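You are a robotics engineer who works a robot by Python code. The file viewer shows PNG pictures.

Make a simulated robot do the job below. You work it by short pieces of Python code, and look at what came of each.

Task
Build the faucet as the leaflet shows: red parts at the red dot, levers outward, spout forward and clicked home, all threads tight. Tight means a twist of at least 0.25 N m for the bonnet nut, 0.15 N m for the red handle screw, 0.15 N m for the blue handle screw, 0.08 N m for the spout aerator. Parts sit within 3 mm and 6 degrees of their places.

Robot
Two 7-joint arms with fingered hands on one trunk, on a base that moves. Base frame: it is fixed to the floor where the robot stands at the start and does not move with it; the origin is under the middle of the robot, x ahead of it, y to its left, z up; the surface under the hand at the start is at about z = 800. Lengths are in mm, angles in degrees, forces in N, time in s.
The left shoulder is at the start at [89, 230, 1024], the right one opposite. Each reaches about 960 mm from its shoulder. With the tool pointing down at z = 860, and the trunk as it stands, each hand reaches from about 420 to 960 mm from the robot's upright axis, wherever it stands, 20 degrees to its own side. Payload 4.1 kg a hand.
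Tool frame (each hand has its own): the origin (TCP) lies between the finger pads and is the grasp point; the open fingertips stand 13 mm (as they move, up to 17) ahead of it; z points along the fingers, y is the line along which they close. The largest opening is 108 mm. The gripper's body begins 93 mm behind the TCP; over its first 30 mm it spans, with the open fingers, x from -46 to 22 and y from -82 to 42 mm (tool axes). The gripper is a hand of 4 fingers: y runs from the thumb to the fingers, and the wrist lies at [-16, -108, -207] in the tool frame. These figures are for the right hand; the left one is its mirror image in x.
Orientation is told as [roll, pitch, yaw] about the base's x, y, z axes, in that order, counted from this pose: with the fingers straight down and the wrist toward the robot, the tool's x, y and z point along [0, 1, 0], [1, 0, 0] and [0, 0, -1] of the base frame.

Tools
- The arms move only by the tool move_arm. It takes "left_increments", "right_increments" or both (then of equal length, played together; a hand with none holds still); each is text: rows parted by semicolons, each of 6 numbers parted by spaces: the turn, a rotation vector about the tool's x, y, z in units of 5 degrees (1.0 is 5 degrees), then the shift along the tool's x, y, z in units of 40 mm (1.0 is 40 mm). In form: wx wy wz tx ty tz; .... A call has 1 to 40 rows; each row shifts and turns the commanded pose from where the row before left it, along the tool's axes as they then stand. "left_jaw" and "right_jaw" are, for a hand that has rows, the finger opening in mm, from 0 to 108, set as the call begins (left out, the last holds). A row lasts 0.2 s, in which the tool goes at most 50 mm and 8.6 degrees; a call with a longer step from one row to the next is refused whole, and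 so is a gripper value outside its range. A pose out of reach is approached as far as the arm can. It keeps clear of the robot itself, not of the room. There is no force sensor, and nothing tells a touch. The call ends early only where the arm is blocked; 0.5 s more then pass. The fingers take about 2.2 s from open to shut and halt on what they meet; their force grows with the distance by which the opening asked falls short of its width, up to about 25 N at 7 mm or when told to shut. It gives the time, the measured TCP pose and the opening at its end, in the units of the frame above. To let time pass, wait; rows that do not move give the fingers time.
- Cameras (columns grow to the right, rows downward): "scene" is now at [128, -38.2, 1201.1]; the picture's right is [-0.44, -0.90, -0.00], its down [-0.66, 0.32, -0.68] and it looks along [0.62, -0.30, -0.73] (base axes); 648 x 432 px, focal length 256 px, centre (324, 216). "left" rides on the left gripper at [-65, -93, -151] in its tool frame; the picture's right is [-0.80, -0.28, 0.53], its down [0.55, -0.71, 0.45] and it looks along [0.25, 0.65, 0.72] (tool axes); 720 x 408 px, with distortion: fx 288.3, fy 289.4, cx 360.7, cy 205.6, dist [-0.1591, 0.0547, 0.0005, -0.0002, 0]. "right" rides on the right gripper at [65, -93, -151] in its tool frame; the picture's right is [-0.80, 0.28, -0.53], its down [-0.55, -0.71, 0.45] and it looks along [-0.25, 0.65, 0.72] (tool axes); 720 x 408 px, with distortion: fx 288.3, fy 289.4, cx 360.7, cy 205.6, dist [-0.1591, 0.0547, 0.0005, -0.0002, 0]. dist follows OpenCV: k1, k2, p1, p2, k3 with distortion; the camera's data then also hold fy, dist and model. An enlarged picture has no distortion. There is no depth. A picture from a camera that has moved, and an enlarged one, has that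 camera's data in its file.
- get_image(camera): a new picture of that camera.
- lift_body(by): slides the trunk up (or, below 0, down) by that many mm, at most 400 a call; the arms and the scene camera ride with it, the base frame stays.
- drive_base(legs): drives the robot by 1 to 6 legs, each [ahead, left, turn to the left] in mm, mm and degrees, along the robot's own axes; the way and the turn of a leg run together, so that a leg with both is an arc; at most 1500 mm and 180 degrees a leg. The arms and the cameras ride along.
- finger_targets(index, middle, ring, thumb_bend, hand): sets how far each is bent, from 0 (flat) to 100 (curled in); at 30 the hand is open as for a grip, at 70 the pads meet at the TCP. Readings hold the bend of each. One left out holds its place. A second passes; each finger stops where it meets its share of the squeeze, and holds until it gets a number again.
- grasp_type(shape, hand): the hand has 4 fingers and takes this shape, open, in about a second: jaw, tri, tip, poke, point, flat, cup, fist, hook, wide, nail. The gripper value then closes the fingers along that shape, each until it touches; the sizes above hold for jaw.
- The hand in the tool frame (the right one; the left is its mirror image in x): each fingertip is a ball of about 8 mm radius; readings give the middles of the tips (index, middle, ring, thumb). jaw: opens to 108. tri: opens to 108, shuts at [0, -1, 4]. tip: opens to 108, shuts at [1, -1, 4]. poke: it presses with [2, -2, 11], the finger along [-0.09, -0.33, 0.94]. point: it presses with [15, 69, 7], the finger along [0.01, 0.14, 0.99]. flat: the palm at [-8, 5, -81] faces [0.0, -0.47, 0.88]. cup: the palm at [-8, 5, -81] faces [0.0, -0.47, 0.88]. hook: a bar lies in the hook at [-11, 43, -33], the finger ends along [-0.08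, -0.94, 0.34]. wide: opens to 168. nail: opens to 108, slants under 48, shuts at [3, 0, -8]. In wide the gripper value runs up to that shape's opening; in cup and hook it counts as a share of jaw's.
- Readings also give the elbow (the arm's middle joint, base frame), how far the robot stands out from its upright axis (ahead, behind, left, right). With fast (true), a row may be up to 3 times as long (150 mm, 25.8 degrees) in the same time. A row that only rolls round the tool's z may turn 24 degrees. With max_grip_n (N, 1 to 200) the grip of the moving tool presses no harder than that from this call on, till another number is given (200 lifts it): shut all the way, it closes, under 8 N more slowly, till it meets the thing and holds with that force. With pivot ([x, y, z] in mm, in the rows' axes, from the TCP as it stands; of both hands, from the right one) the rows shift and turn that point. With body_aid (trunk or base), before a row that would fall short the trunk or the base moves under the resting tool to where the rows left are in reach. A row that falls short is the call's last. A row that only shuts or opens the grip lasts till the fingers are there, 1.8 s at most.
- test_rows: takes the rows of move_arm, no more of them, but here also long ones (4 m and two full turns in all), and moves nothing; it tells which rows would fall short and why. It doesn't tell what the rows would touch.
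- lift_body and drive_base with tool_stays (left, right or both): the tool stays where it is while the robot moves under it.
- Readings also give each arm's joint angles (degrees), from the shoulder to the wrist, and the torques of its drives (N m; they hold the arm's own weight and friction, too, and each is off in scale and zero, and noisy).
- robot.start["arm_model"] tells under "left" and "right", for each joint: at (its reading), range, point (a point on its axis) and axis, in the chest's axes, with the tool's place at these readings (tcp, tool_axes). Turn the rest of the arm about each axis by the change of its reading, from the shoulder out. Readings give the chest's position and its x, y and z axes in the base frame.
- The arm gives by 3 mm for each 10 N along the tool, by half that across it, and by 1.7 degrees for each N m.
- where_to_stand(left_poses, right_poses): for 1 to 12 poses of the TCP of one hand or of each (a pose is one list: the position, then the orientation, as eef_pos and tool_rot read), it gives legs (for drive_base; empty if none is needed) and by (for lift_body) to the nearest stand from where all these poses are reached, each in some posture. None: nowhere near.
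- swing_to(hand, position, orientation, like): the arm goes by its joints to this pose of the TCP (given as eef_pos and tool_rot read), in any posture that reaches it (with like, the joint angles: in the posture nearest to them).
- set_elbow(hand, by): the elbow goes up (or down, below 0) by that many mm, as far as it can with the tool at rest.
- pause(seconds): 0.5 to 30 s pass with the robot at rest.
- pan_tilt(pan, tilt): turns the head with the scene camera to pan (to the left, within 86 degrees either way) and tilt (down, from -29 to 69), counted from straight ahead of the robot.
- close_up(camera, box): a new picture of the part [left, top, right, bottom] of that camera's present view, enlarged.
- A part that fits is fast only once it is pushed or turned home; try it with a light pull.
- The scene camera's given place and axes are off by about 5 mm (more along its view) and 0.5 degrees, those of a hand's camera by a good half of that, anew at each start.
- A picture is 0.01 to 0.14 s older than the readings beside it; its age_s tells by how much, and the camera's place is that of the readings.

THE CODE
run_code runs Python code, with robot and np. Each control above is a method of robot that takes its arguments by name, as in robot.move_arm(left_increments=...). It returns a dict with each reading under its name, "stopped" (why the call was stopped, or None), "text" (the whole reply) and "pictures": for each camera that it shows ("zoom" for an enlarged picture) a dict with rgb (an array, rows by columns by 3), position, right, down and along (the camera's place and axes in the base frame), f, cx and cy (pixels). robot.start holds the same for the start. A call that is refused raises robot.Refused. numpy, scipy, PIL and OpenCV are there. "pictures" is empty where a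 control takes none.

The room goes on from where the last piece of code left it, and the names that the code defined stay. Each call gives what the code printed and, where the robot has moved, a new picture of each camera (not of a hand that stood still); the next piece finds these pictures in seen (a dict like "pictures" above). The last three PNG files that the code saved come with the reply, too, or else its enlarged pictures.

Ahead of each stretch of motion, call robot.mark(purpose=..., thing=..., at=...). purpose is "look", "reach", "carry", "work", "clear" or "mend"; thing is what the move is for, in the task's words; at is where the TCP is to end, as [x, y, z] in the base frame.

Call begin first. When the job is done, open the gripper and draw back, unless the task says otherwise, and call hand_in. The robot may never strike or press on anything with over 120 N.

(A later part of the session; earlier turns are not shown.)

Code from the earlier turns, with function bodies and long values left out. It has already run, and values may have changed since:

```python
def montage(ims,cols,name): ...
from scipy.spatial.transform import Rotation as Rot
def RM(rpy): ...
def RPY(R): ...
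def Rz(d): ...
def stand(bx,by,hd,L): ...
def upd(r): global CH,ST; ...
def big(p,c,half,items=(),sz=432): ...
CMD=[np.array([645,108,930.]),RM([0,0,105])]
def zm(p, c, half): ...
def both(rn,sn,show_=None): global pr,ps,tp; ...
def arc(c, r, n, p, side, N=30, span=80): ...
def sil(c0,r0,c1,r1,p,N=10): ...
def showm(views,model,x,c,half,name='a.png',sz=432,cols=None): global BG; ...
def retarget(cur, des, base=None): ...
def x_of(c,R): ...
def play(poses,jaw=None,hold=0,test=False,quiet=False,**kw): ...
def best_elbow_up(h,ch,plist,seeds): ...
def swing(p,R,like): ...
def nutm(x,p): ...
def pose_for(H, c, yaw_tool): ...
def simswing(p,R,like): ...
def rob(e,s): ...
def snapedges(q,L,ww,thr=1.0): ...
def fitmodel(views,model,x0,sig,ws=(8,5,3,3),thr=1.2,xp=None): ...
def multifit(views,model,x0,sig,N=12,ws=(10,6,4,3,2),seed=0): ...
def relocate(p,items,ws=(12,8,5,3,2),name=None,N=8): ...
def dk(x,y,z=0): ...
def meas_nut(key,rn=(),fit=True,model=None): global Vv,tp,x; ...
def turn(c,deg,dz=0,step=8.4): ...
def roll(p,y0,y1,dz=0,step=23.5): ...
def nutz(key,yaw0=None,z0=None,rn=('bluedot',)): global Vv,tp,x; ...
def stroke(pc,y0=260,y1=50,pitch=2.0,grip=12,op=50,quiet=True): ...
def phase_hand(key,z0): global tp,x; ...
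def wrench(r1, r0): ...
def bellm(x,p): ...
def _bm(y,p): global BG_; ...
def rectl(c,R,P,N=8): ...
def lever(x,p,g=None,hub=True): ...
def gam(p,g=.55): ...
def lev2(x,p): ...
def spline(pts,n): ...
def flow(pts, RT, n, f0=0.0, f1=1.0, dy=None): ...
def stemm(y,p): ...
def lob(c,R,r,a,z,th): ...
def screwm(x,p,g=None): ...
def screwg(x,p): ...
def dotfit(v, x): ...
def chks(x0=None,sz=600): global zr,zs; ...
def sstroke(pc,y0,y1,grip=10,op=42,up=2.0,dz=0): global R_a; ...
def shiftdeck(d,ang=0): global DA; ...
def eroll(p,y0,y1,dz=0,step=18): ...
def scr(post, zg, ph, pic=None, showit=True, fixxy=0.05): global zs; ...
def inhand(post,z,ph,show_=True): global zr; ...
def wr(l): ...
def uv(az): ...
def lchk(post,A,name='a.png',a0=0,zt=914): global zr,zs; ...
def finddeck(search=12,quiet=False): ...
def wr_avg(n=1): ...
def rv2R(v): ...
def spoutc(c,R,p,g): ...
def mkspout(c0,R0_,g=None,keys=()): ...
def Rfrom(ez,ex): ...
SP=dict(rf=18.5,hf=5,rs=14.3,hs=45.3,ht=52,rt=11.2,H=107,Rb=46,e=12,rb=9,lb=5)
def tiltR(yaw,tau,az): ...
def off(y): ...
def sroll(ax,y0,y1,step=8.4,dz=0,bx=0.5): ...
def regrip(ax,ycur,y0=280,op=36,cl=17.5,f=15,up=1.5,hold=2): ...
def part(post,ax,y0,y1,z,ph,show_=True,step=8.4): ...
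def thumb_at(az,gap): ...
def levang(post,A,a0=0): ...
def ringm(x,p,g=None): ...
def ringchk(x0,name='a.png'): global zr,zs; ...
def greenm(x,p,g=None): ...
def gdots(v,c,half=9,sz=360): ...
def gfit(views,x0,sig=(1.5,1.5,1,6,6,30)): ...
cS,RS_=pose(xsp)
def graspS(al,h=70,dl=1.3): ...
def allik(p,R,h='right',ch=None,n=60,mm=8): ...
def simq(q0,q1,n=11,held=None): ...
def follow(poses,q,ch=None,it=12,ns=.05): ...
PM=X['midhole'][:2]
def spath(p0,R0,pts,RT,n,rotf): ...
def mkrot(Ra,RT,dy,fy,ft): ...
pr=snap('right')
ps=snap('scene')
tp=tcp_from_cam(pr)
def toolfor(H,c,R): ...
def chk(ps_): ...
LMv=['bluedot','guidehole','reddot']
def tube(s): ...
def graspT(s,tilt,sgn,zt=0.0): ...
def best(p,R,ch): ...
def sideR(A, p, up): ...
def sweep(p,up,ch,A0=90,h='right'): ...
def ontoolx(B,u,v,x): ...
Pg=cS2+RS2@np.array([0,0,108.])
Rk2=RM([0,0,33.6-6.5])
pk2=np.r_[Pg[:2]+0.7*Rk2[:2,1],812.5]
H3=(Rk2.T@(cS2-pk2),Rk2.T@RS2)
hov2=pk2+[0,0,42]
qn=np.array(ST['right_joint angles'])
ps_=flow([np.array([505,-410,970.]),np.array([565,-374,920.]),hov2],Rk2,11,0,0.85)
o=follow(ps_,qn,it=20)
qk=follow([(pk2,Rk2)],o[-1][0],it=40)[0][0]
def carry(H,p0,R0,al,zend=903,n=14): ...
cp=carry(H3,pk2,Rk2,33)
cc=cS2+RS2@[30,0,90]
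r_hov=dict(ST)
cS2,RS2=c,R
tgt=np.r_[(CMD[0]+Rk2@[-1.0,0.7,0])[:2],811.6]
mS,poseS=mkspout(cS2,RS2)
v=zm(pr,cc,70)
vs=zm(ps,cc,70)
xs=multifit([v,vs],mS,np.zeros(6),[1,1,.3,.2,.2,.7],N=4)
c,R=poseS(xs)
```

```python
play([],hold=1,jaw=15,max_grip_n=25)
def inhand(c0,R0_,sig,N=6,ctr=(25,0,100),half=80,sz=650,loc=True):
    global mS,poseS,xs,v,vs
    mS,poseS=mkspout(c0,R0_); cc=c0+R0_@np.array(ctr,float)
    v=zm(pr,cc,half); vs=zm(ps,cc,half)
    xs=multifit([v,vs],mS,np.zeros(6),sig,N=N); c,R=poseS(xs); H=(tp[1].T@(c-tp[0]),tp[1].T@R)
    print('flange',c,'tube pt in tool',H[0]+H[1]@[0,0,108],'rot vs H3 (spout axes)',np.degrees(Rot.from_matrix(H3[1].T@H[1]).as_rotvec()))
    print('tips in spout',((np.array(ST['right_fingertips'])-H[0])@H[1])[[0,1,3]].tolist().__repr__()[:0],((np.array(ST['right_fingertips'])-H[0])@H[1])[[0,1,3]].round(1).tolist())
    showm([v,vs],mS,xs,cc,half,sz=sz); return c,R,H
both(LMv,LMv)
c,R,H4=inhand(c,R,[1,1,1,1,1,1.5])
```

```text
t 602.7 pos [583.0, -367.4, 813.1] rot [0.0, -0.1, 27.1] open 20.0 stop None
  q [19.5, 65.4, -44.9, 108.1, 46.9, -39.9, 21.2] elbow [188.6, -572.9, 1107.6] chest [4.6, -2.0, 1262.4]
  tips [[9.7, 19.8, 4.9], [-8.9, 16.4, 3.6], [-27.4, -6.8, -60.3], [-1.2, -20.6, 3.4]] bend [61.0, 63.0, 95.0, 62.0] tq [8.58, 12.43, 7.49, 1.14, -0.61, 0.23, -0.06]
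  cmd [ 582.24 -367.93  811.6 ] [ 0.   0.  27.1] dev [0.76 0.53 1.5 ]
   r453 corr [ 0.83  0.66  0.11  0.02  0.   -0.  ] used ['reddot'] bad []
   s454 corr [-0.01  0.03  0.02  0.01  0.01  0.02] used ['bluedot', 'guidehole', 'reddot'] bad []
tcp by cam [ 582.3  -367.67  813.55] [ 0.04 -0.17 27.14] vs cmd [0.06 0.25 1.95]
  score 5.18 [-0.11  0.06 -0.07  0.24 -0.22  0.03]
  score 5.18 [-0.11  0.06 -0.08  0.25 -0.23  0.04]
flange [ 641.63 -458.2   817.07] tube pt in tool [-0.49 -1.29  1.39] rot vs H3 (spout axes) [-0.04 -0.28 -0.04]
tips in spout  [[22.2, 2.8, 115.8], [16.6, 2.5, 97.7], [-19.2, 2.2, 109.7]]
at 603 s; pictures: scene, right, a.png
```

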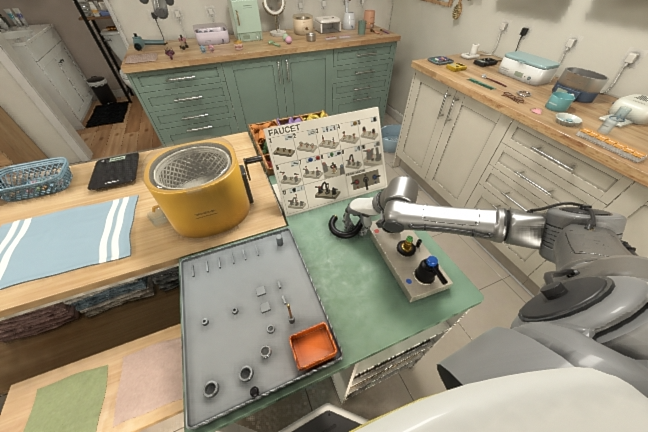

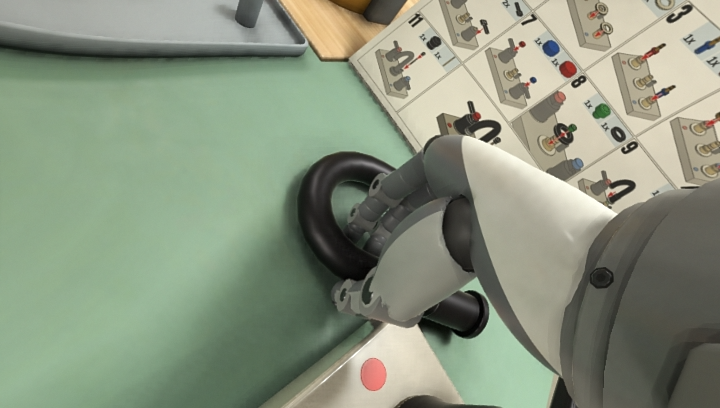

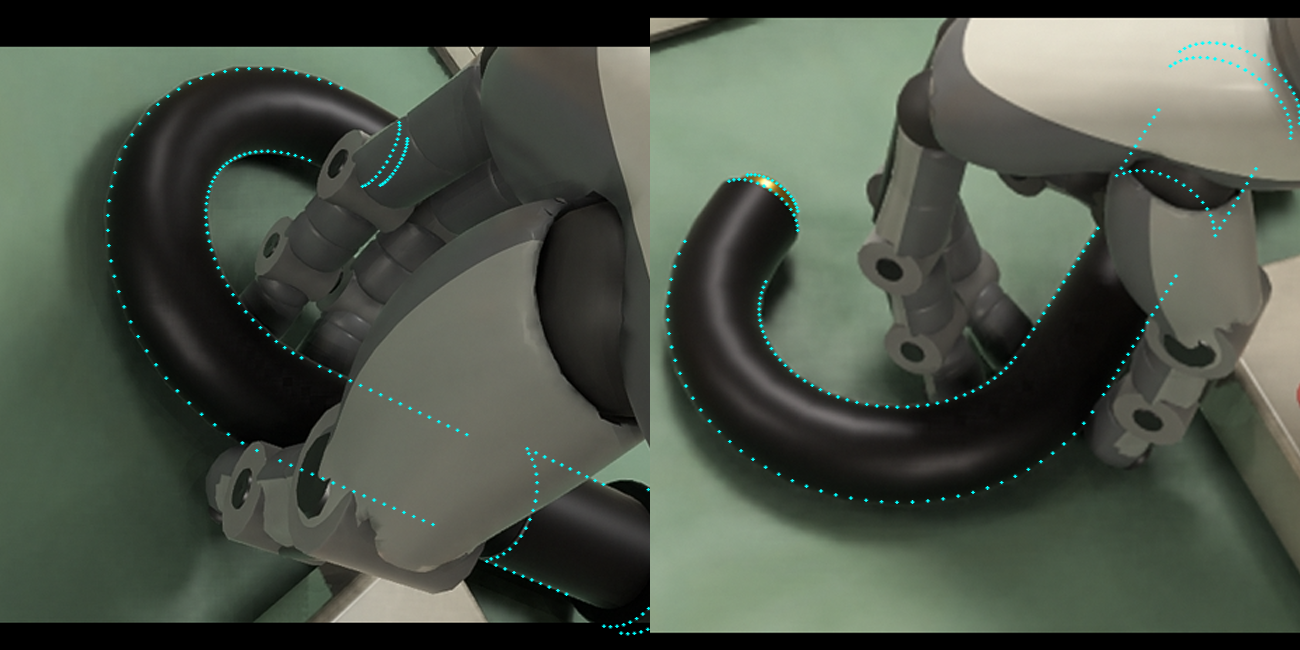

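```python
p0=CMD[0].copy()
play([(p0+[0,0,dz],Rk2) for dz in (1.2,2.0,5,10)])
both(LMv,LMv)
c,R,H5=inhand(tp[0]+tp[1]@H4[0],tp[1]@H4[1],[1.5,1.5,2,2,2,2],N=10)
```

```text
t 604.1 pos [581.4, -368.2, 821.9] rot [-0.1, 0.1, 27.1] open 19.1 stop None
  q [19.7, 66.3, -44.7, 109.4, 47.5, -40.8, 21.6] elbow [187.4, -571.2, 1111.4] chest [5.2, -2.5, 1262.4]
  tips [[9.7, 19.8, 4.9], [-9.0, 15.8, 3.7], [-27.1, -5.5, -71.4], [0.4, -17.6, 2.6]] bend [61.0, 64.0, 100.0, 62.0] tq [12.51, 14.36, 11.15, 2.21, -1.2, 1.2, 0.04]
  cmd [ 582.24 -367.93  821.6 ] [ 0.   0.  27.1] dev [-0.84 -0.27  0.3 ]
   r455 corr [ 0.34 -0.07  0.19  0.    0.01 -0.  ] used ['reddot'] bad []
   s456 corr [ 0.01  0.03 -0.03  0.    0.    0.01] used ['bluedot', 'guidehole', 'reddot'] bad []
tcp by cam [ 580.95 -368.24  820.95] [ 0.12  0.19 27.14] vs cmd [-1.28 -0.31 -0.65]
  score 5.19 [ 3.92  2.48 -2.24 -1.56  5.67  1.33]
  score 4.76 [ 0.56  2.03  3.77 -3.66  5.89  0.09]
flange [ 644.24 -456.28  822.  ] tube pt in tool [-0.35  0.55 -0.05] rot vs H3 (spout axes) [ 1.8  -1.88  5.48]
tips in spout  [[20.9, 2.6, 115.2], [14.2, 2.3, 97.3], [-17.5, 4.6, 111.4]]
at 604 s; pictures: scene, right, a.png
```

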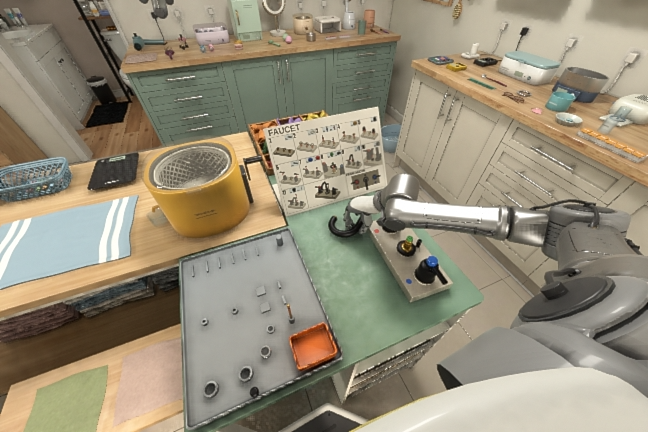

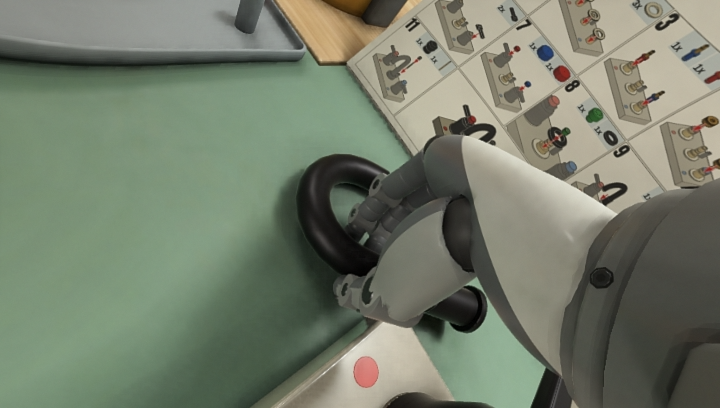

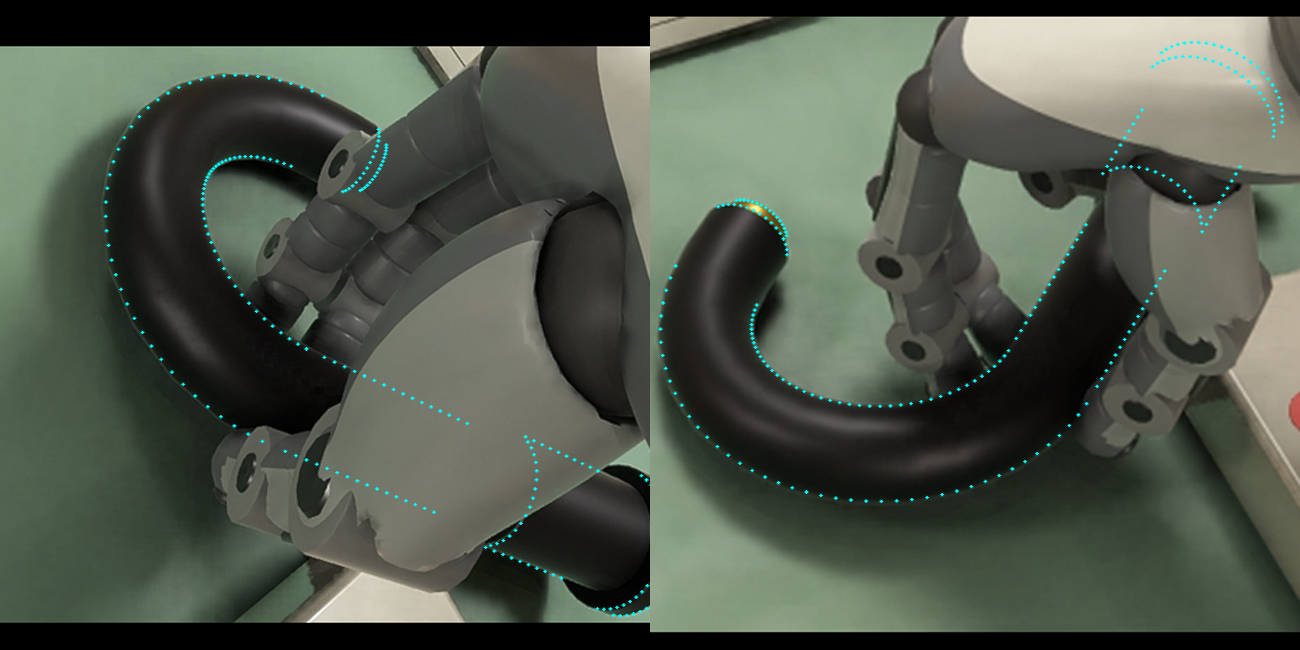

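```python
p0=CMD[0].copy()
play([(p0+[0,0,dz],Rk2) for dz in (3,8,14)],jaw=9,max_grip_n=25)
both(LMv,LMv)
c,R,H6=inhand(tp[0]+tp[1]@H5[0],tp[1]@H5[1],[1.5,1.5,2,3,3,2],N=12)
print('tip height',(c+R@[89.3,0,95])[2]-11.3-798.5)
```

```text
t 605.2 pos [582.4, -367.6, 836.0] rot [-0.1, 0.1, 27.2] open 17.0 stop None
  q [20.4, 67.4, -44.1, 110.9, 48.5, -41.8, 22.1] elbow [191.8, -578.4, 1119.5] chest [5.2, -2.5, 1262.4]
  tips [[9.3, 17.7, 4.2], [-7.6, 16.6, 3.7], [-27.1, -5.5, -71.4], [0.4, -17.6, 2.6]] bend [62.0, 64.0, 100.0, 63.0] tq [12.39, 14.26, 11.07, 2.03, -1.25, 1.12, 0.06]
  cmd [ 582.24 -367.93  835.6 ] [ 0.   0.  27.1] dev [0.16 0.33 0.4 ]
   r457 corr [ 0.24  1.03 -0.31  0.02 -0.01  0.01] used ['reddot'] bad []
   s458 corr [-0.01  0.03 -0.02 -0.    0.    0.01] used ['bluedot', 'guidehole', 'reddot'] bad []
tcp by cam [ 582.16 -367.55  835.54] [ 0.06  0.18 27.1 ] vs cmd [-0.08  0.38 -0.06]
  score 5.55 [ 2.44  2.54 -0.76  0.6   0.6   1.91]
  score 5.55 [ 2.45  2.54 -0.75  0.59  0.61  1.91]
flange [ 647.8  -453.09  835.94] tube pt in tool [ 0.23  0.31 -0.86] rot vs H3 (spout axes) [ 2.5  -3.85  5.58]
tips in spout  [[19.2, 2.9, 113.8], [15.1, 2.9, 97.4], [-17.1, 5.4, 111.3]]
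tip height 16.20464300274068
at 605 s; pictures: scene, right, a.png
```

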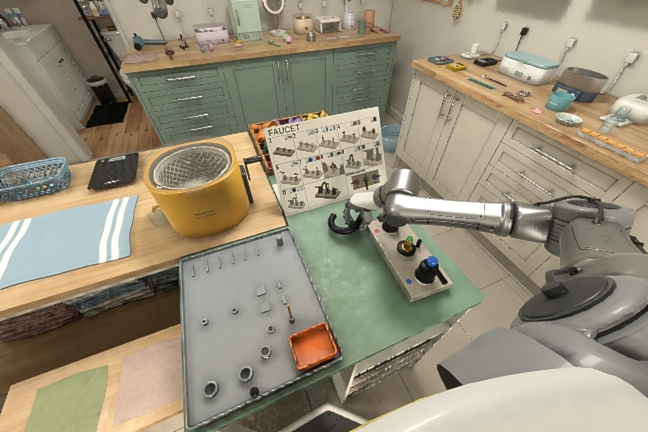

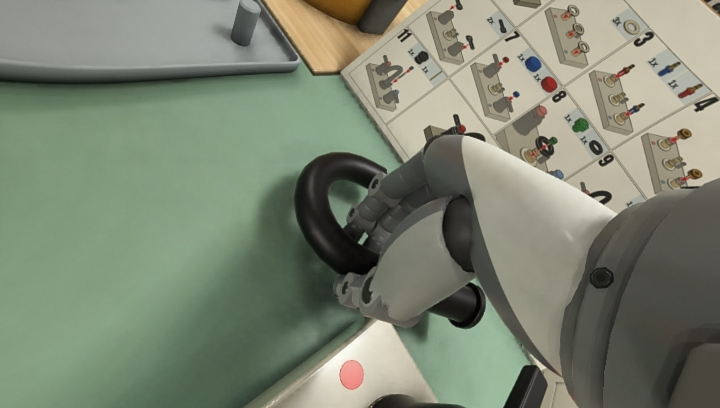

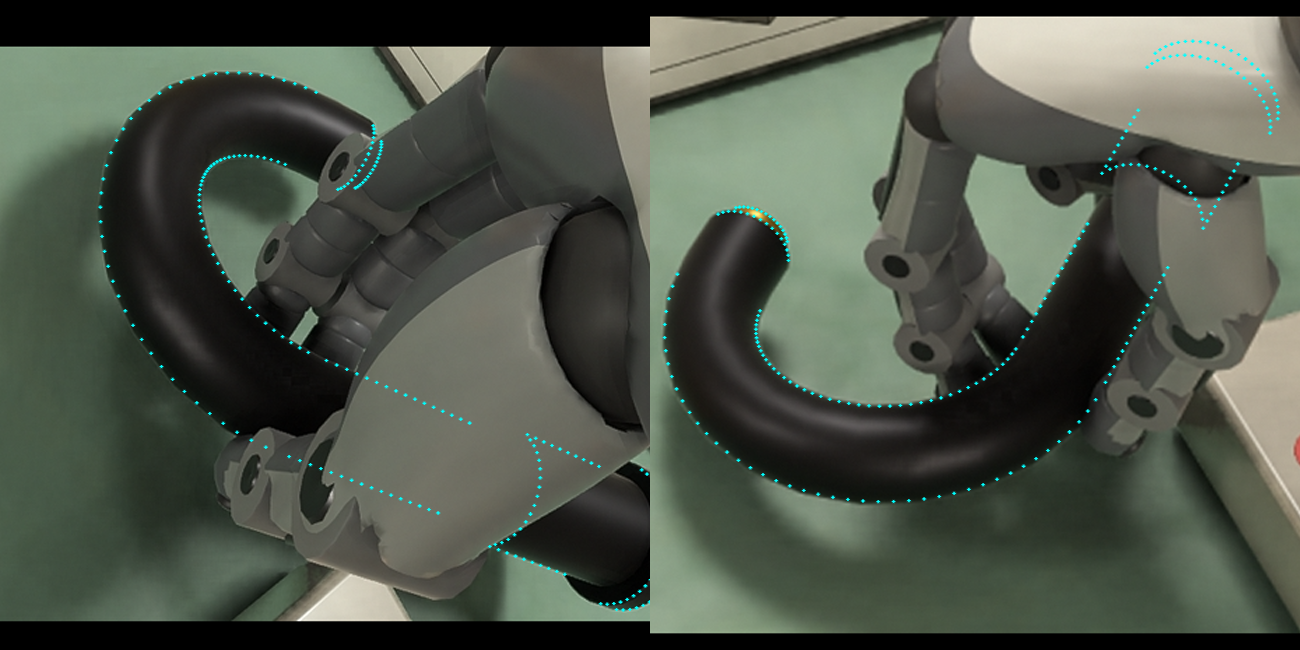

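```python
def carry(H,p0,R0,al,zend=903,n=14):
    pe,Re=toolfor(H,np.r_[PM,zend],Rfrom([0,0,1],uv(al)))
    rv=Rot.from_matrix(Re@R0.T).as_rotvec(); c0=p0+R0@H[0]
    C=spline([c0,np.array([632,-432,868.]),np.array([590,-405,902.]),np.array([520,-402,918.]),np.r_[PM+[22,16],912],np.r_[PM,zend]],n)
    out=[]
    for k in range(n):
        R=Rot.from_rotvec(rv*min(1,(k+1)/(n-2))).as_matrix()@R0; out.append((C[k]-R@H[0],R))
    return out
cp=carry(H6,CMD[0],CMD[1],36); chk(cp)
for (p,R),(q,ok,m,e) in zip(cp,follow(cp,np.array(ST['right_joint angles']),it=20)): print(p.round(0),RPY(R).round(0),q.round(0),ok,round(m),'elb',e.round(0),'fl',(p+R@H6[0]).round(0))
r=play(cp,test=True)
```

```text
max step 28.7 max rot 7.51
[ 581. -363.  857.] [ 7.  1. 27.] [ 24.  70. -45. 110.  63. -40.  18.] True 34 elb [ 201. -584. 1144.] fl [ 645. -448.  844.]
[ 578. -357.  882.] [15.  2. 26.] [ 27.  73. -44. 109.  78. -41.  14.] True 35 elb [ 207. -588. 1165.] fl [ 640. -441.  855.]
[ 573. -351.  909.] [22.  3. 26.] [ 28.  75. -42. 108.  92. -44.   9.] True 36 elb [ 210. -591. 1179.] fl [ 632. -432.  868.]
[ 565. -345.  935.] [30.  4. 26.] [ 29.  75. -38. 106. 103. -47.   6.] True 38 elb [ 209. -593. 1186.] fl [ 620. -421.  882.]
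[ 553. -339.  960.] [37.  5. 26.] [ 27.  76. -33. 105. 112. -51.   5.] True 39 elb [ 203. -596. 1188.] fl [ 603. -409.  895.]
[ 538. -342.  981.] [45.  6. 26.] [ 24.  76. -27. 103. 120. -56.   4.] True 41 elb [ 193. -598. 1184.] fl [ 582. -404.  905.]
[ 519. -349.  998.] [52.  7. 26.] [ 19.  75. -21. 101. 127. -61.   3.] True 37 elb [ 178. -600. 1176.] fl [ 557. -403.  913.]
[ 500. -357. 1010.] [60.  7. 27.] [ 14.  74. -14.  99. 132. -67.   4.] True 32 elb [ 161. -600. 1161.] fl [ 531. -402.  917.]
[ 484. -370. 1017.] [67.  8. 27.] [ 10.  70.  -7.  96. 135. -73.   5.] True 29 elb [ 148. -596. 1139.] fl [ 508. -404.  918.]
[ 471. -392. 1020.] [75.  9. 28.] [  8.  66.  -2.  90. 138. -81.   7.] True 26 elb [ 139. -589. 1115.] fl [ 487. -416.  916.]
[ 461. -417. 1021.] [82. 10. 29.] [  7.  63.   3.  84. 140. -89.  10.] True 24 elb [ 137. -579. 1093.] fl [ 469. -429.  914.]
[ 454. -439. 1019.] [90. 10. 29.] [  7.  59.   7.  77. 141. -96.  13.] True 19 elb [ 140. -568. 1074.] fl [ 455. -439.  911.]
[ 443. -447. 1014.] [90. 10. 29.] [  5.  58.  10.  77. 140. -98.  13.] True 17 elb [ 132. -565. 1066.] fl [ 444. -447.  907.]
[ 436. -452. 1011.] [90. 10. 29.] [   5.   57.   12.   77.  138. -100.   14.] True 15 elb [ 127. -562. 1061.] fl [ 437. -453.  903.]
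every row is in reach
right fingertips at the last pose, as now bent (base frame): [[451.0, -439.0, 1019.0], [447.0, -442.0, 1000.0], [463.0, -519.0, 986.0], [420.0, -459.0, 1014.0]]
at 605 s; pictures: scene
```

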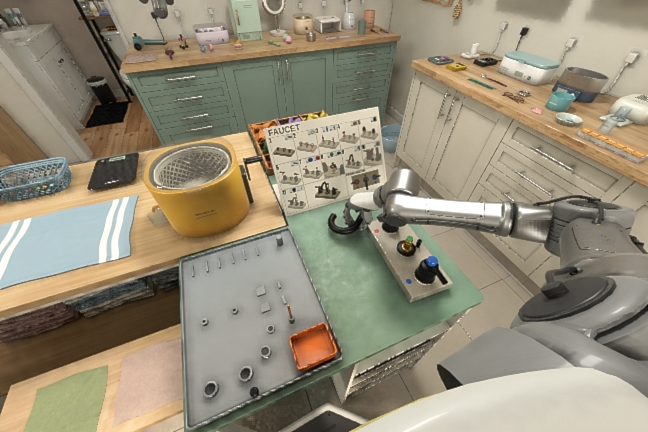

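```python
robot.mark(purpose='carry',thing='spout',at=(cp[-1][0]-[0,0,56]).tolist())
play(cp)
both(LMv,LMv)
c,R,H7=inhand(tp[0]+tp[1]@H6[0],tp[1]@H6[1],[4,4,3,3,3,3],N=14,ctr=(25,0,70),half=105,sz=700)
print(x_of(c,R))
```

```text
t 608.5 pos [435.7, -451.7, 1010.3] rot [89.8, 10.1, 29.5] open 17.0 stop None
  q [4.6, 65.0, -0.1, 76.2, 148.4, -93.8, 5.8] elbow [122.9, -587.3, 1103.2] chest [4.4, -2.7, 1262.8]
  tips [[9.6, 17.4, 3.8], [-9.6, 15.2, 4.7], [-27.1, -5.5, -71.4], [-0.7, -17.7, 2.7]] bend [63.0, 65.0, 100.0, 63.0] tq [9.42, 19.44, 9.47, 1.56, 1.85, -0.09, -0.07]
  cmd [ 435.99 -452.08 1010.83] [89.84 10.22 29.49] dev [-0.29  0.38 -0.53]
   s460 corr [-0.05  0.03  0.01 -0.    0.01  0.01] used ['bluedot', 'guidehole', 'reddot'] bad []
tcp by cam [ 436.62 -452.21 1011.47] [89.99 10.1  29.4 ] vs cmd [ 0.63 -0.13  0.64]
  score 6.56 [-4.86  0.36 -1.81  1.23  1.92 -0.91]
  score 6.56 [-4.85  0.37 -1.8   1.24  1.94 -0.83]
flange [ 432.56 -452.08  901.83] tube pt in tool [-2.   -1.39 -1.97] rot vs H3 (spout axes) [ 4.61 -2.89  4.76]
tips in spout  [[20.9, 4.1, 116.2], [15.7, 4.8, 97.6], [-15.4, 6.3, 111.7]]
[ 432.56 -452.08  901.83    1.87   -1.43   34.97]
at 609 s; pictures: scene, right, a.png
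```

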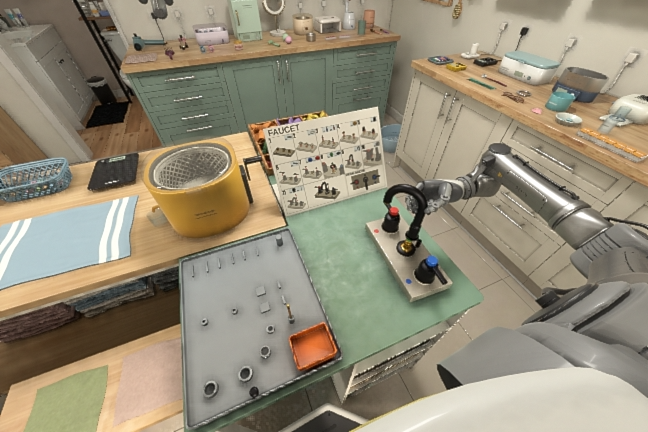

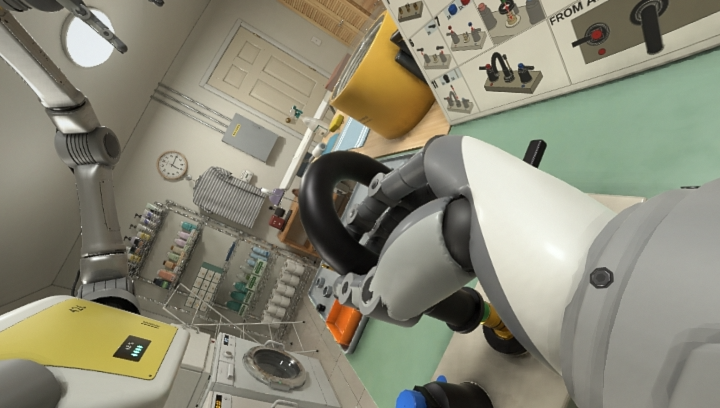

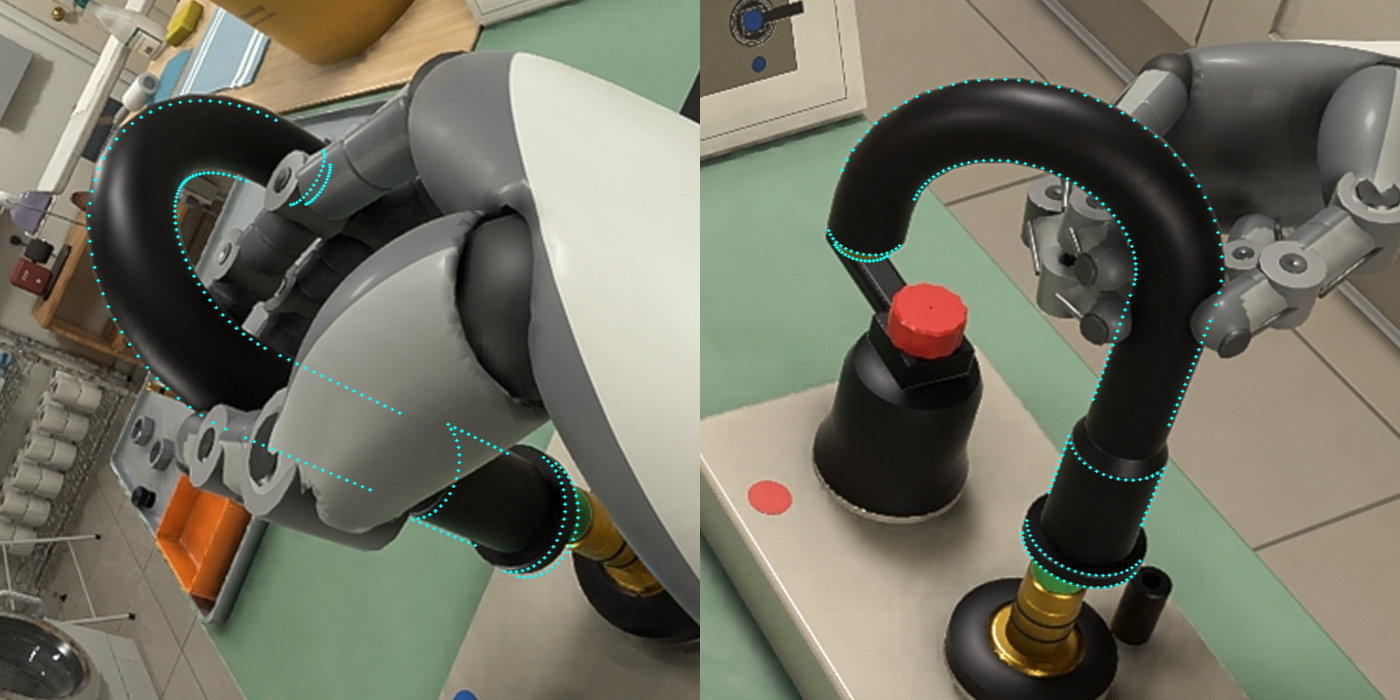

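```python
def postm(x,p):
    c=np.r_[PM,0]+np.r_[x[:2],x[2]]; ez=np.array([0,0,1.])
    return sil(c+ez*853,9.9,c+ez*880,9.9,p,10)+[arc(c+ez*846.6,15.2,ez,p,1,20,75)]
cc=np.r_[PM,885.]
v2=zm(pr,cc,48); vs2=zm(ps,cc,48)
items=lambda p:[np.concatenate(mS(xs,p)),np.concatenate(postm(np.zeros(3),p))]
A=[big(gam(p,0.6) if False else p,cc,48,items(p),sz=700) for p in (v2,vs2)]
B=[big(p,cc,48,[],sz=700) for p in (v2,vs2)]
g_=lambda im:(255*(im/255.)**0.6).astype(np.uint8)
montage([g_(a['img']) for a in A]+[g_(b['img']) for b in B],2,'a.png')
```

```text
at 609 s; pictures: a.png
```

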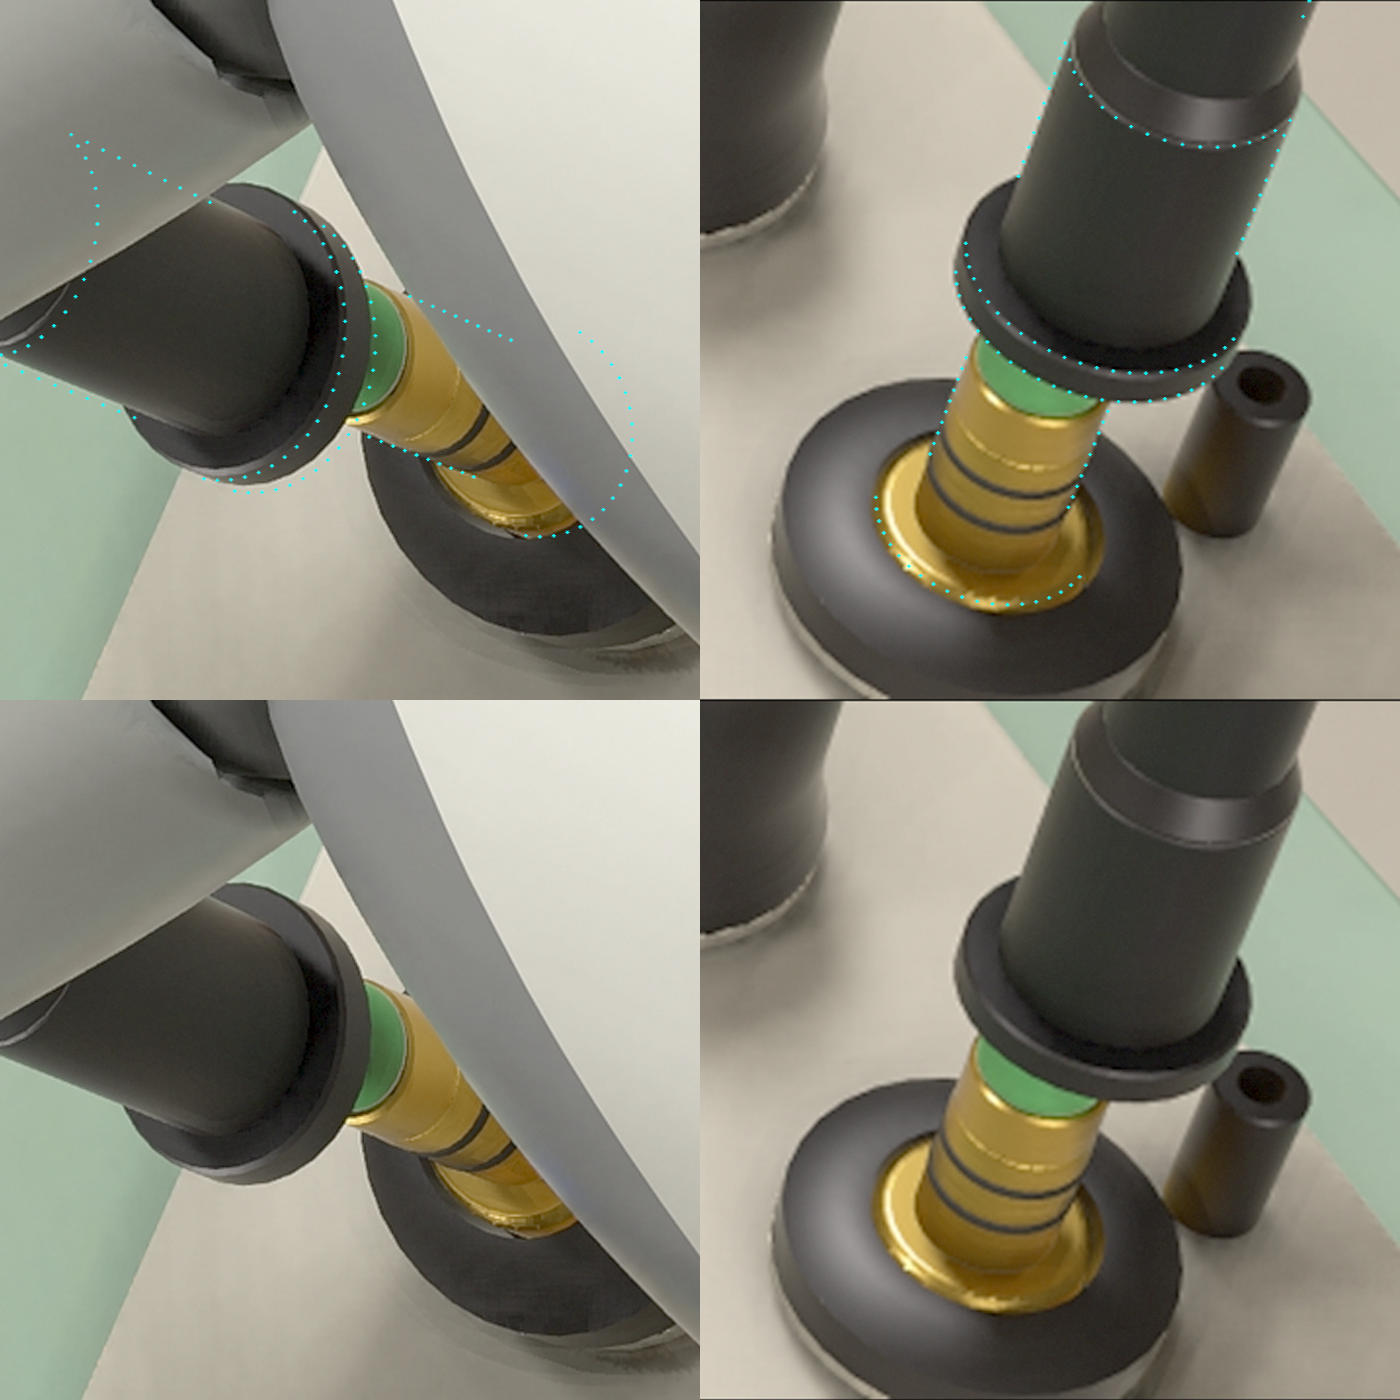

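```python
def gm(p,g=.6):
    q=dict(p); q.pop('_g',None); q['rgb']=(255*(p['rgb']/255.)**g).astype(np.uint8); return q
V2=[gm(v2),gm(vs2)]
def sockm(c0,R0_):
    def pose(x): return c0+x[:3],rv2R(x[3:6])@R0_
    def m(x,p): return spoutc(*pose(x),p,SP)[:5]
    return m,pose
mk,posek=sockm(c,R)
xk=multifit(V2,mk,np.zeros(6),[1.5,1.5,1,.5,.5,.01],N=10); ck,Rk_=posek(xk); print('flange',ck,x_of(ck,Rk_))
def postm2(x,p):
    c=np.r_[PM,0]+np.r_[x[:2],x[2]]; ez=np.array([0,0,1.])
    return sil(c+ez*862,x[3],c+ez*879,x[3],p,10)+[arc(c+ez*881,8.9,ez,p,1,16,60)]
xp_=multifit(V2,postm2,[0,0,0,9.7],[1,1,.5,.3],N=10); print('post',xp_)
A=[big(p,cc,48,[np.concatenate(mk(xk,p)),np.concatenate(postm2(xp_,p))],sz=700) for p in V2]
montage([a['img'] for a in A],2,'a.png')
```

```text
score 6.09 [ 0.96 -1.65 -2.31  0.31 -0.   -0.  ]
  score 6.00 [ 0.32  0.47  0.6   0.08 -1.02 -0.  ]
flange [ 433.52 -453.72  899.52] [ 433.52 -453.72  899.52    1.87   -1.73   34.98]
  score 7.02 [-0.4   0.95  1.35  9.6 ]
  score 7.02 [-0.4   0.95  1.35  9.6 ]
post [-0.4   0.95  1.35  9.6 ]
at 609 s; pictures: a.png
```

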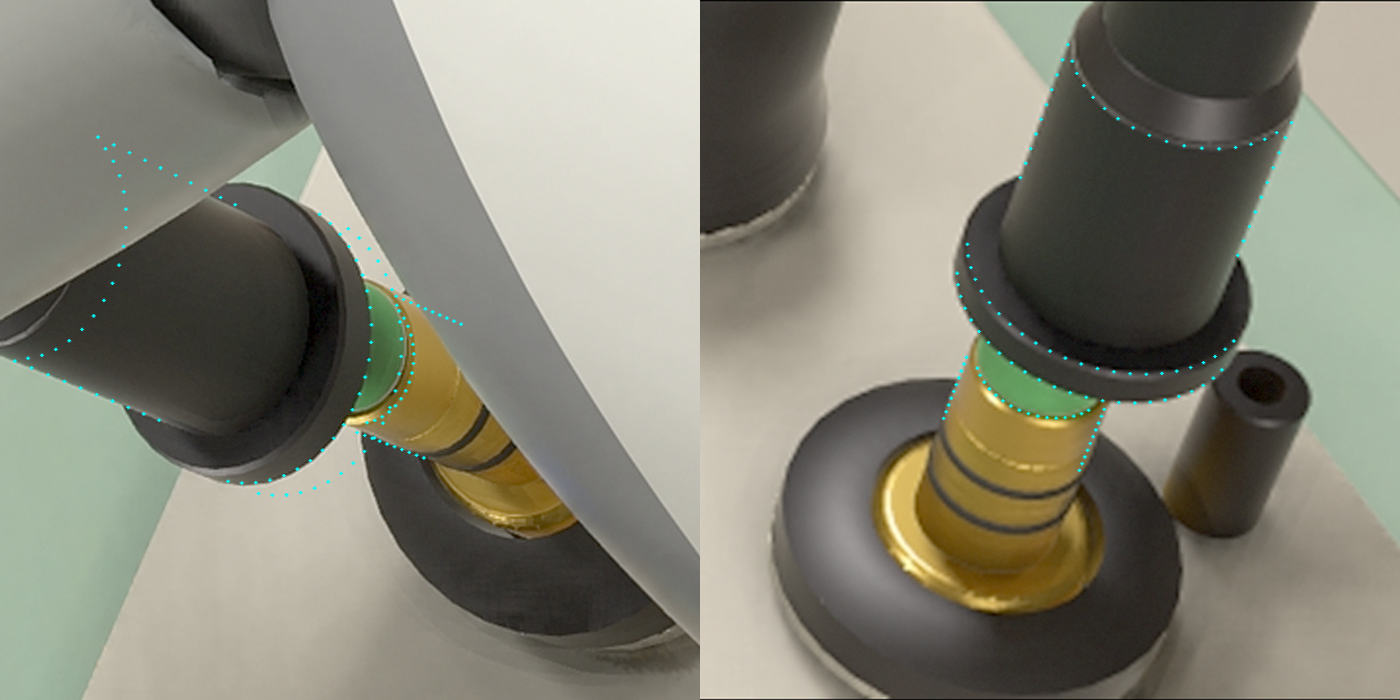

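```python
ez=np.array([0,0,1.])
def postm3(x,p):
    c=np.r_[PM,0]+np.array(x[:3])
    return sil(c+ez*862,9.7,c+ez*879,9.7,p,10)+[arc(c+ez*881,8.8,ez,p,1,16,60)]
print('scene'); a_=fitmodel([V2[1]],postm3,[0,0,0],[.5,.5,.5],ws=(3,2,2))
print('hand'); b_=fitmodel([V2[0]],postm3,[0,0,0],[1,1,1],ws=(5,3,2))
Vh=dict(V2[0]); Vh['position']=V2[0]['position']-b_; Vs=dict(V2[1]); Vs['position']=V2[1]['position']-a_
xk=fitmodel([Vh,Vs],mk,[.3,.5,.6,0,0,0],[1,1,1,.3,.3,.01],ws=(4,3,2,2)); ck,Rk_=posek(xk); print('flange',x_of(ck,Rk_))
A=[big(p,cc,48,[np.concatenate(mk(xk,p)),np.concatenate(postm3([0,0,0],p))],sz=700) for p in (Vh,Vs)]
montage([a['img'] for a in A],2,'a.png')
```

```text
scene
fit [-0.11  0.15 -0.14] inl 35 of 36
hand
fit [-0.07  1.1   0.91] inl 26 of 29
fit [ 0.33 -0.25 -0.03  0.   -0.15 -0.  ] inl 105 of 137
flange [ 432.89 -452.33  901.8     1.72   -1.43   34.98]
at 609 s; pictures: a.png
```

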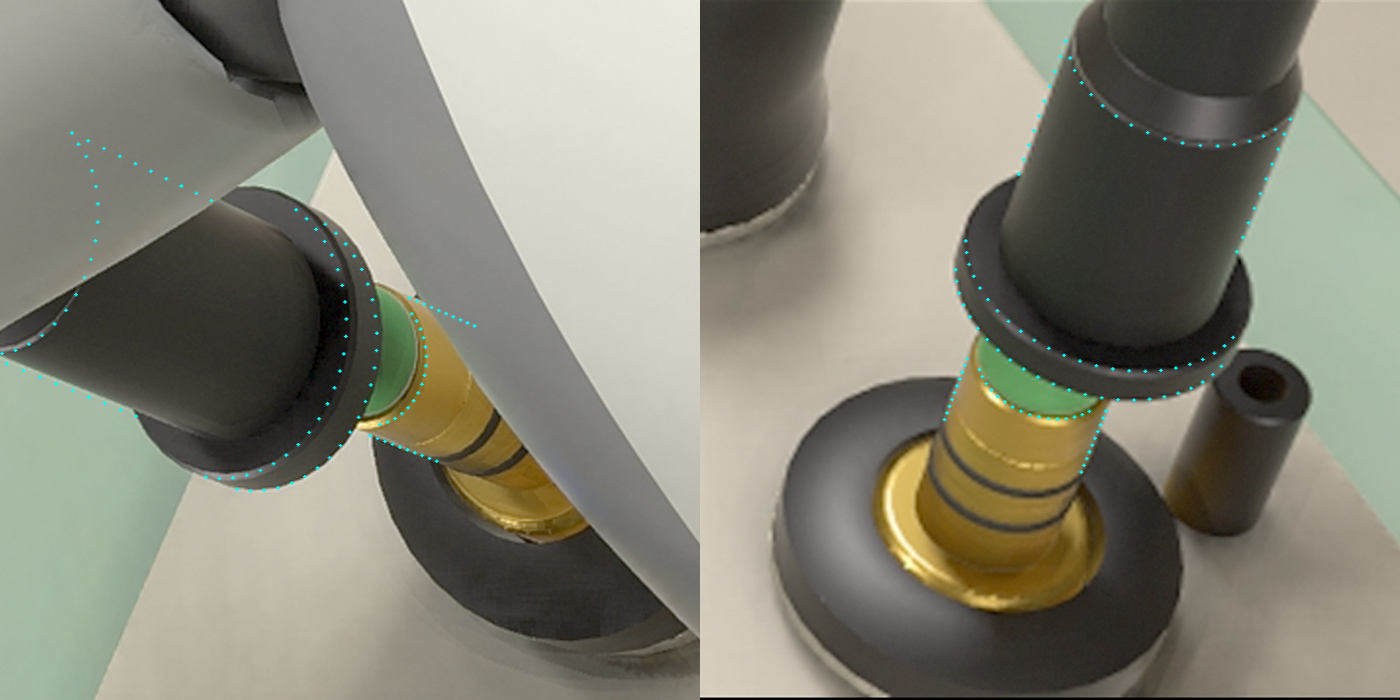

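```python
ck=np.array([433.0,-452.3,901.9]); r_free=dict(ST)
pa,Ra=retarget((ck,Rk_),(np.r_[PM,894.5],Rfrom([0,0,1],uv(37))))
play([(pa,Ra),(pa-[0,0,7],Ra),(pa-[0,0,13],Ra),(pa-[0,0,19],Ra)])
print(wrench(ST,r_free))
both(LMv,LMv)
c,R,H8=inhand(tp[0]+tp[1]@H7[0],tp[1]@H7[1],[2,2,2,1.5,1.5,1.5],N=8,ctr=(25,0,70),half=105,sz=700)
print(x_of(c,R))
```

```text
t 609.8 pos [437.5, -450.0, 985.4] rot [87.9, 9.4, 31.0] open 17.0 stop None
  q [6.7, 62.7, -1.7, 73.4, 144.8, -96.1, 2.6] elbow [135.0, -577.2, 1094.3] chest [4.8, -2.6, 1262.8]
  tips [[9.6, 17.4, 3.8], [-9.6, 15.2, 4.7], [-27.1, -5.5, -71.4], [-0.7, -17.7, 2.7]] bend [63.0, 65.0, 100.0, 63.0] tq [9.24, 20.14, 9.49, 2.2, 1.87, 0.01, -0.09]
  cmd [ 436.34 -449.74  984.43] [87.72  9.42 31.15] dev [ 1.16 -0.26  0.97]
(array([-1.41,  1.69,  1.17, -0.35, -0.05, -0.38]), array([2.24, 1.5 , 1.09, 0.28, 0.05, 0.52]))
   r461 corr [ 0.67 -0.89 -1.13 -0.    0.06 -0.04] used ['bluedot'] bad []
   s462 corr [-0.    0.01 -0.03  0.01  0.01  0.02] used ['bluedot', 'guidehole', 'reddot'] bad []
tcp by cam [ 437.36 -451.24  982.88] [87.89  9.5  30.96] vs cmd [ 1.02 -1.5  -1.55]
  score 6.67 [ 0.68  0.44  0.86  0.29  0.09 -0.22]
  score 6.66 [ 0.68  0.43  0.86  0.29  0.1  -0.2 ]
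flange [ 436.99 -453.6   874.07] tube pt in tool [-1.06 -0.87 -2.53] rot vs H3 (spout axes) [ 4.9  -2.97  4.54]
tips in spout  [[20.3, 4.8, 115.3], [15.1, 5.4, 96.7], [-16.0, 6.9, 110.8]]
[ 436.99 -453.6   874.07    0.44   -0.2    36.67]
at 610 s; pictures: scene, right, a.png
```

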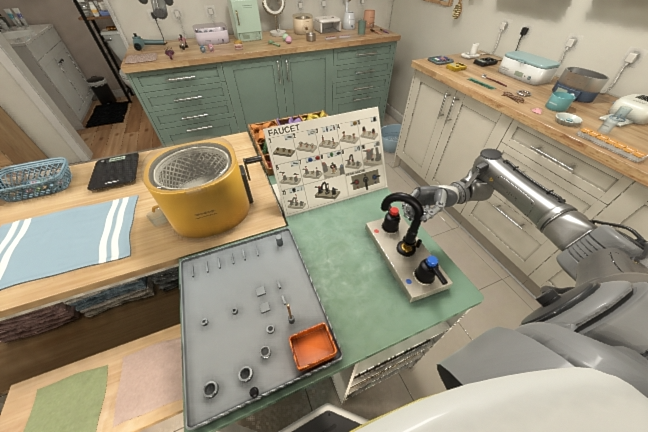

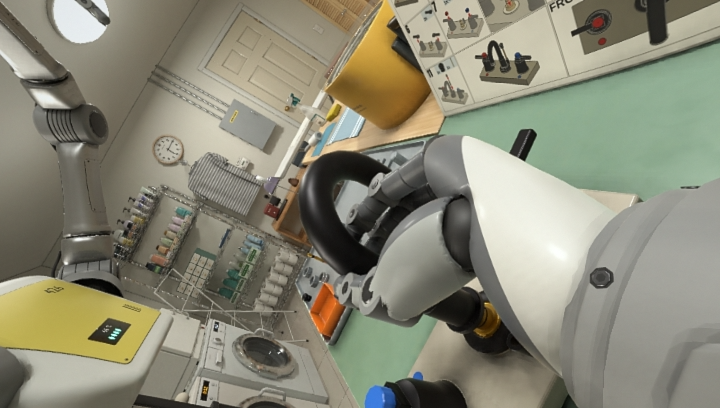

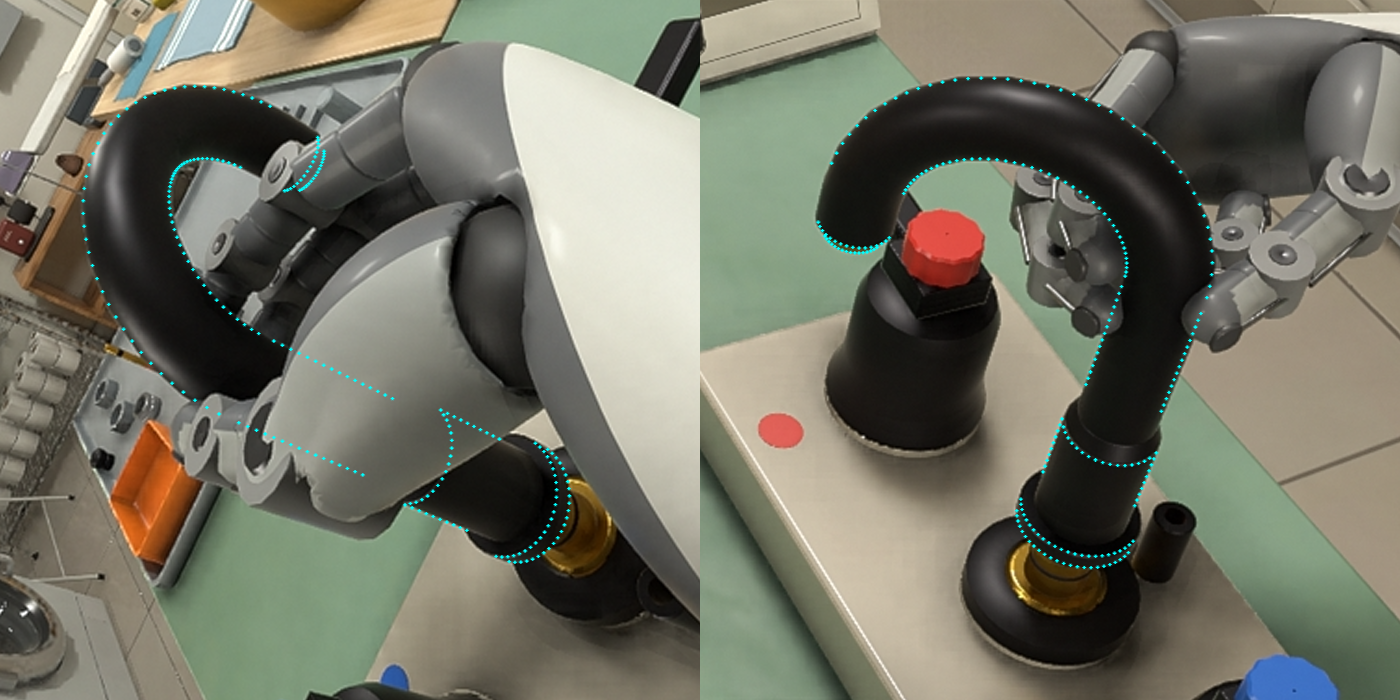

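```python
tr=turn(PM,46.8,dz=-12,step=4)
for (p,R_),(q,ok,m,e) in zip(tr,follow(tr,np.array(ST['right_joint angles']),it=30)): print(p.round(0),RPY(R_).round(0),q.round(0),ok,round(m),e.round(0))
r=play(tr,test=True)
for q,m,e in allik(*tr[-1],mm=-1): print(q,m,e)
for L in (150,200,330,400):
    print(L,[ (round(m),q.round(0).tolist()) for q,m,e in allik(*tr[-1],ch=stand(0,0,0,L),mm=-1)])
```

```text
[ 436. -450.  983.] [88.  9. 35.] [  10.   59.    0.   70.  140. -103.    4.] True 12 [ 156. -566. 1077.]
[ 436. -450.  982.] [88.  9. 39.] [  13.   58.   -1.   68.  139. -107.    4.] True 8 [ 173. -561. 1075.]
[ 436. -450.  981.] [88.  9. 43.] [  16.   58.   -4.   65.  139. -111.    2.] True 4 [ 189. -558. 1079.]
[ 436. -450.  980.] [88.  9. 47.] [  20.   60.  -11.   62.  141. -113.   -1.] True 2 [ 206. -559. 1092.]
[ 435. -450.  979.] [88.  9. 51.] [  27.   63.  -26.   58.  147. -113.   -8.] True 2 [ 230. -563. 1121.]
[ 435. -450.  978.] [88.  9. 55.] [  38.   67.  -50.   54.  157. -113.  -18.] True 2 [ 264. -561. 1158.]
[ 435. -450.  977.] [88.  9. 58.] [  45.   68.  -65.   53.  162. -113.  -24.] False 2 [ 282. -558. 1183.]
[ 435. -450.  976.] [88.  9. 62.] [  58.   67.  -92.   50.  162. -113.  -35.] False 2 [ 320. -540. 1216.]
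[ 435. -450.  975.] [88.  9. 66.] [  61.   66.  -98.   51.  162. -113.  -38.] False 2 [ 330. -533. 1224.]
[ 435. -451.  974.] [88.  9. 70.] [  65.   65. -103.   52.  162. -113.  -41.] False 2 [ 342. -524. 1232.]
[ 434. -451.  973.] [88.  9. 74.] [  58.   66.  -86.   58.  162. -113.  -35.] False 2 [ 324. -535. 1211.]
[ 434. -451.  972.] [88.  9. 78.] [  61.   65.  -93.   58.  162. -113.  -38.] False 2 [ 336. -527. 1220.]
right hand would fall short: row 8, 9, 10, 11, 12 (row 8: joint 5, 6 at its end (1 is at the shoulder); short by 1.0 mm and 3.0 degrees; no clear posture reaches the last pose from here; it does with the base 100.0 mm ahead and 0.0 to the left; it does with the tool turned by [-2.0, -12.0, -9.0] degrees about the base axes; with body_aid the robot looks for a place from which the rows are in reach)
right fingertips at the last pose, as now bent (base frame): [[434.0, -432.0, 980.0], [434.0, -437.0, 961.0], [503.0, -475.0, 950.0], [428.0, -467.0, 976.0]]
150 []
200 []
330 []
400 []
at 610 s; pictures: scene
```

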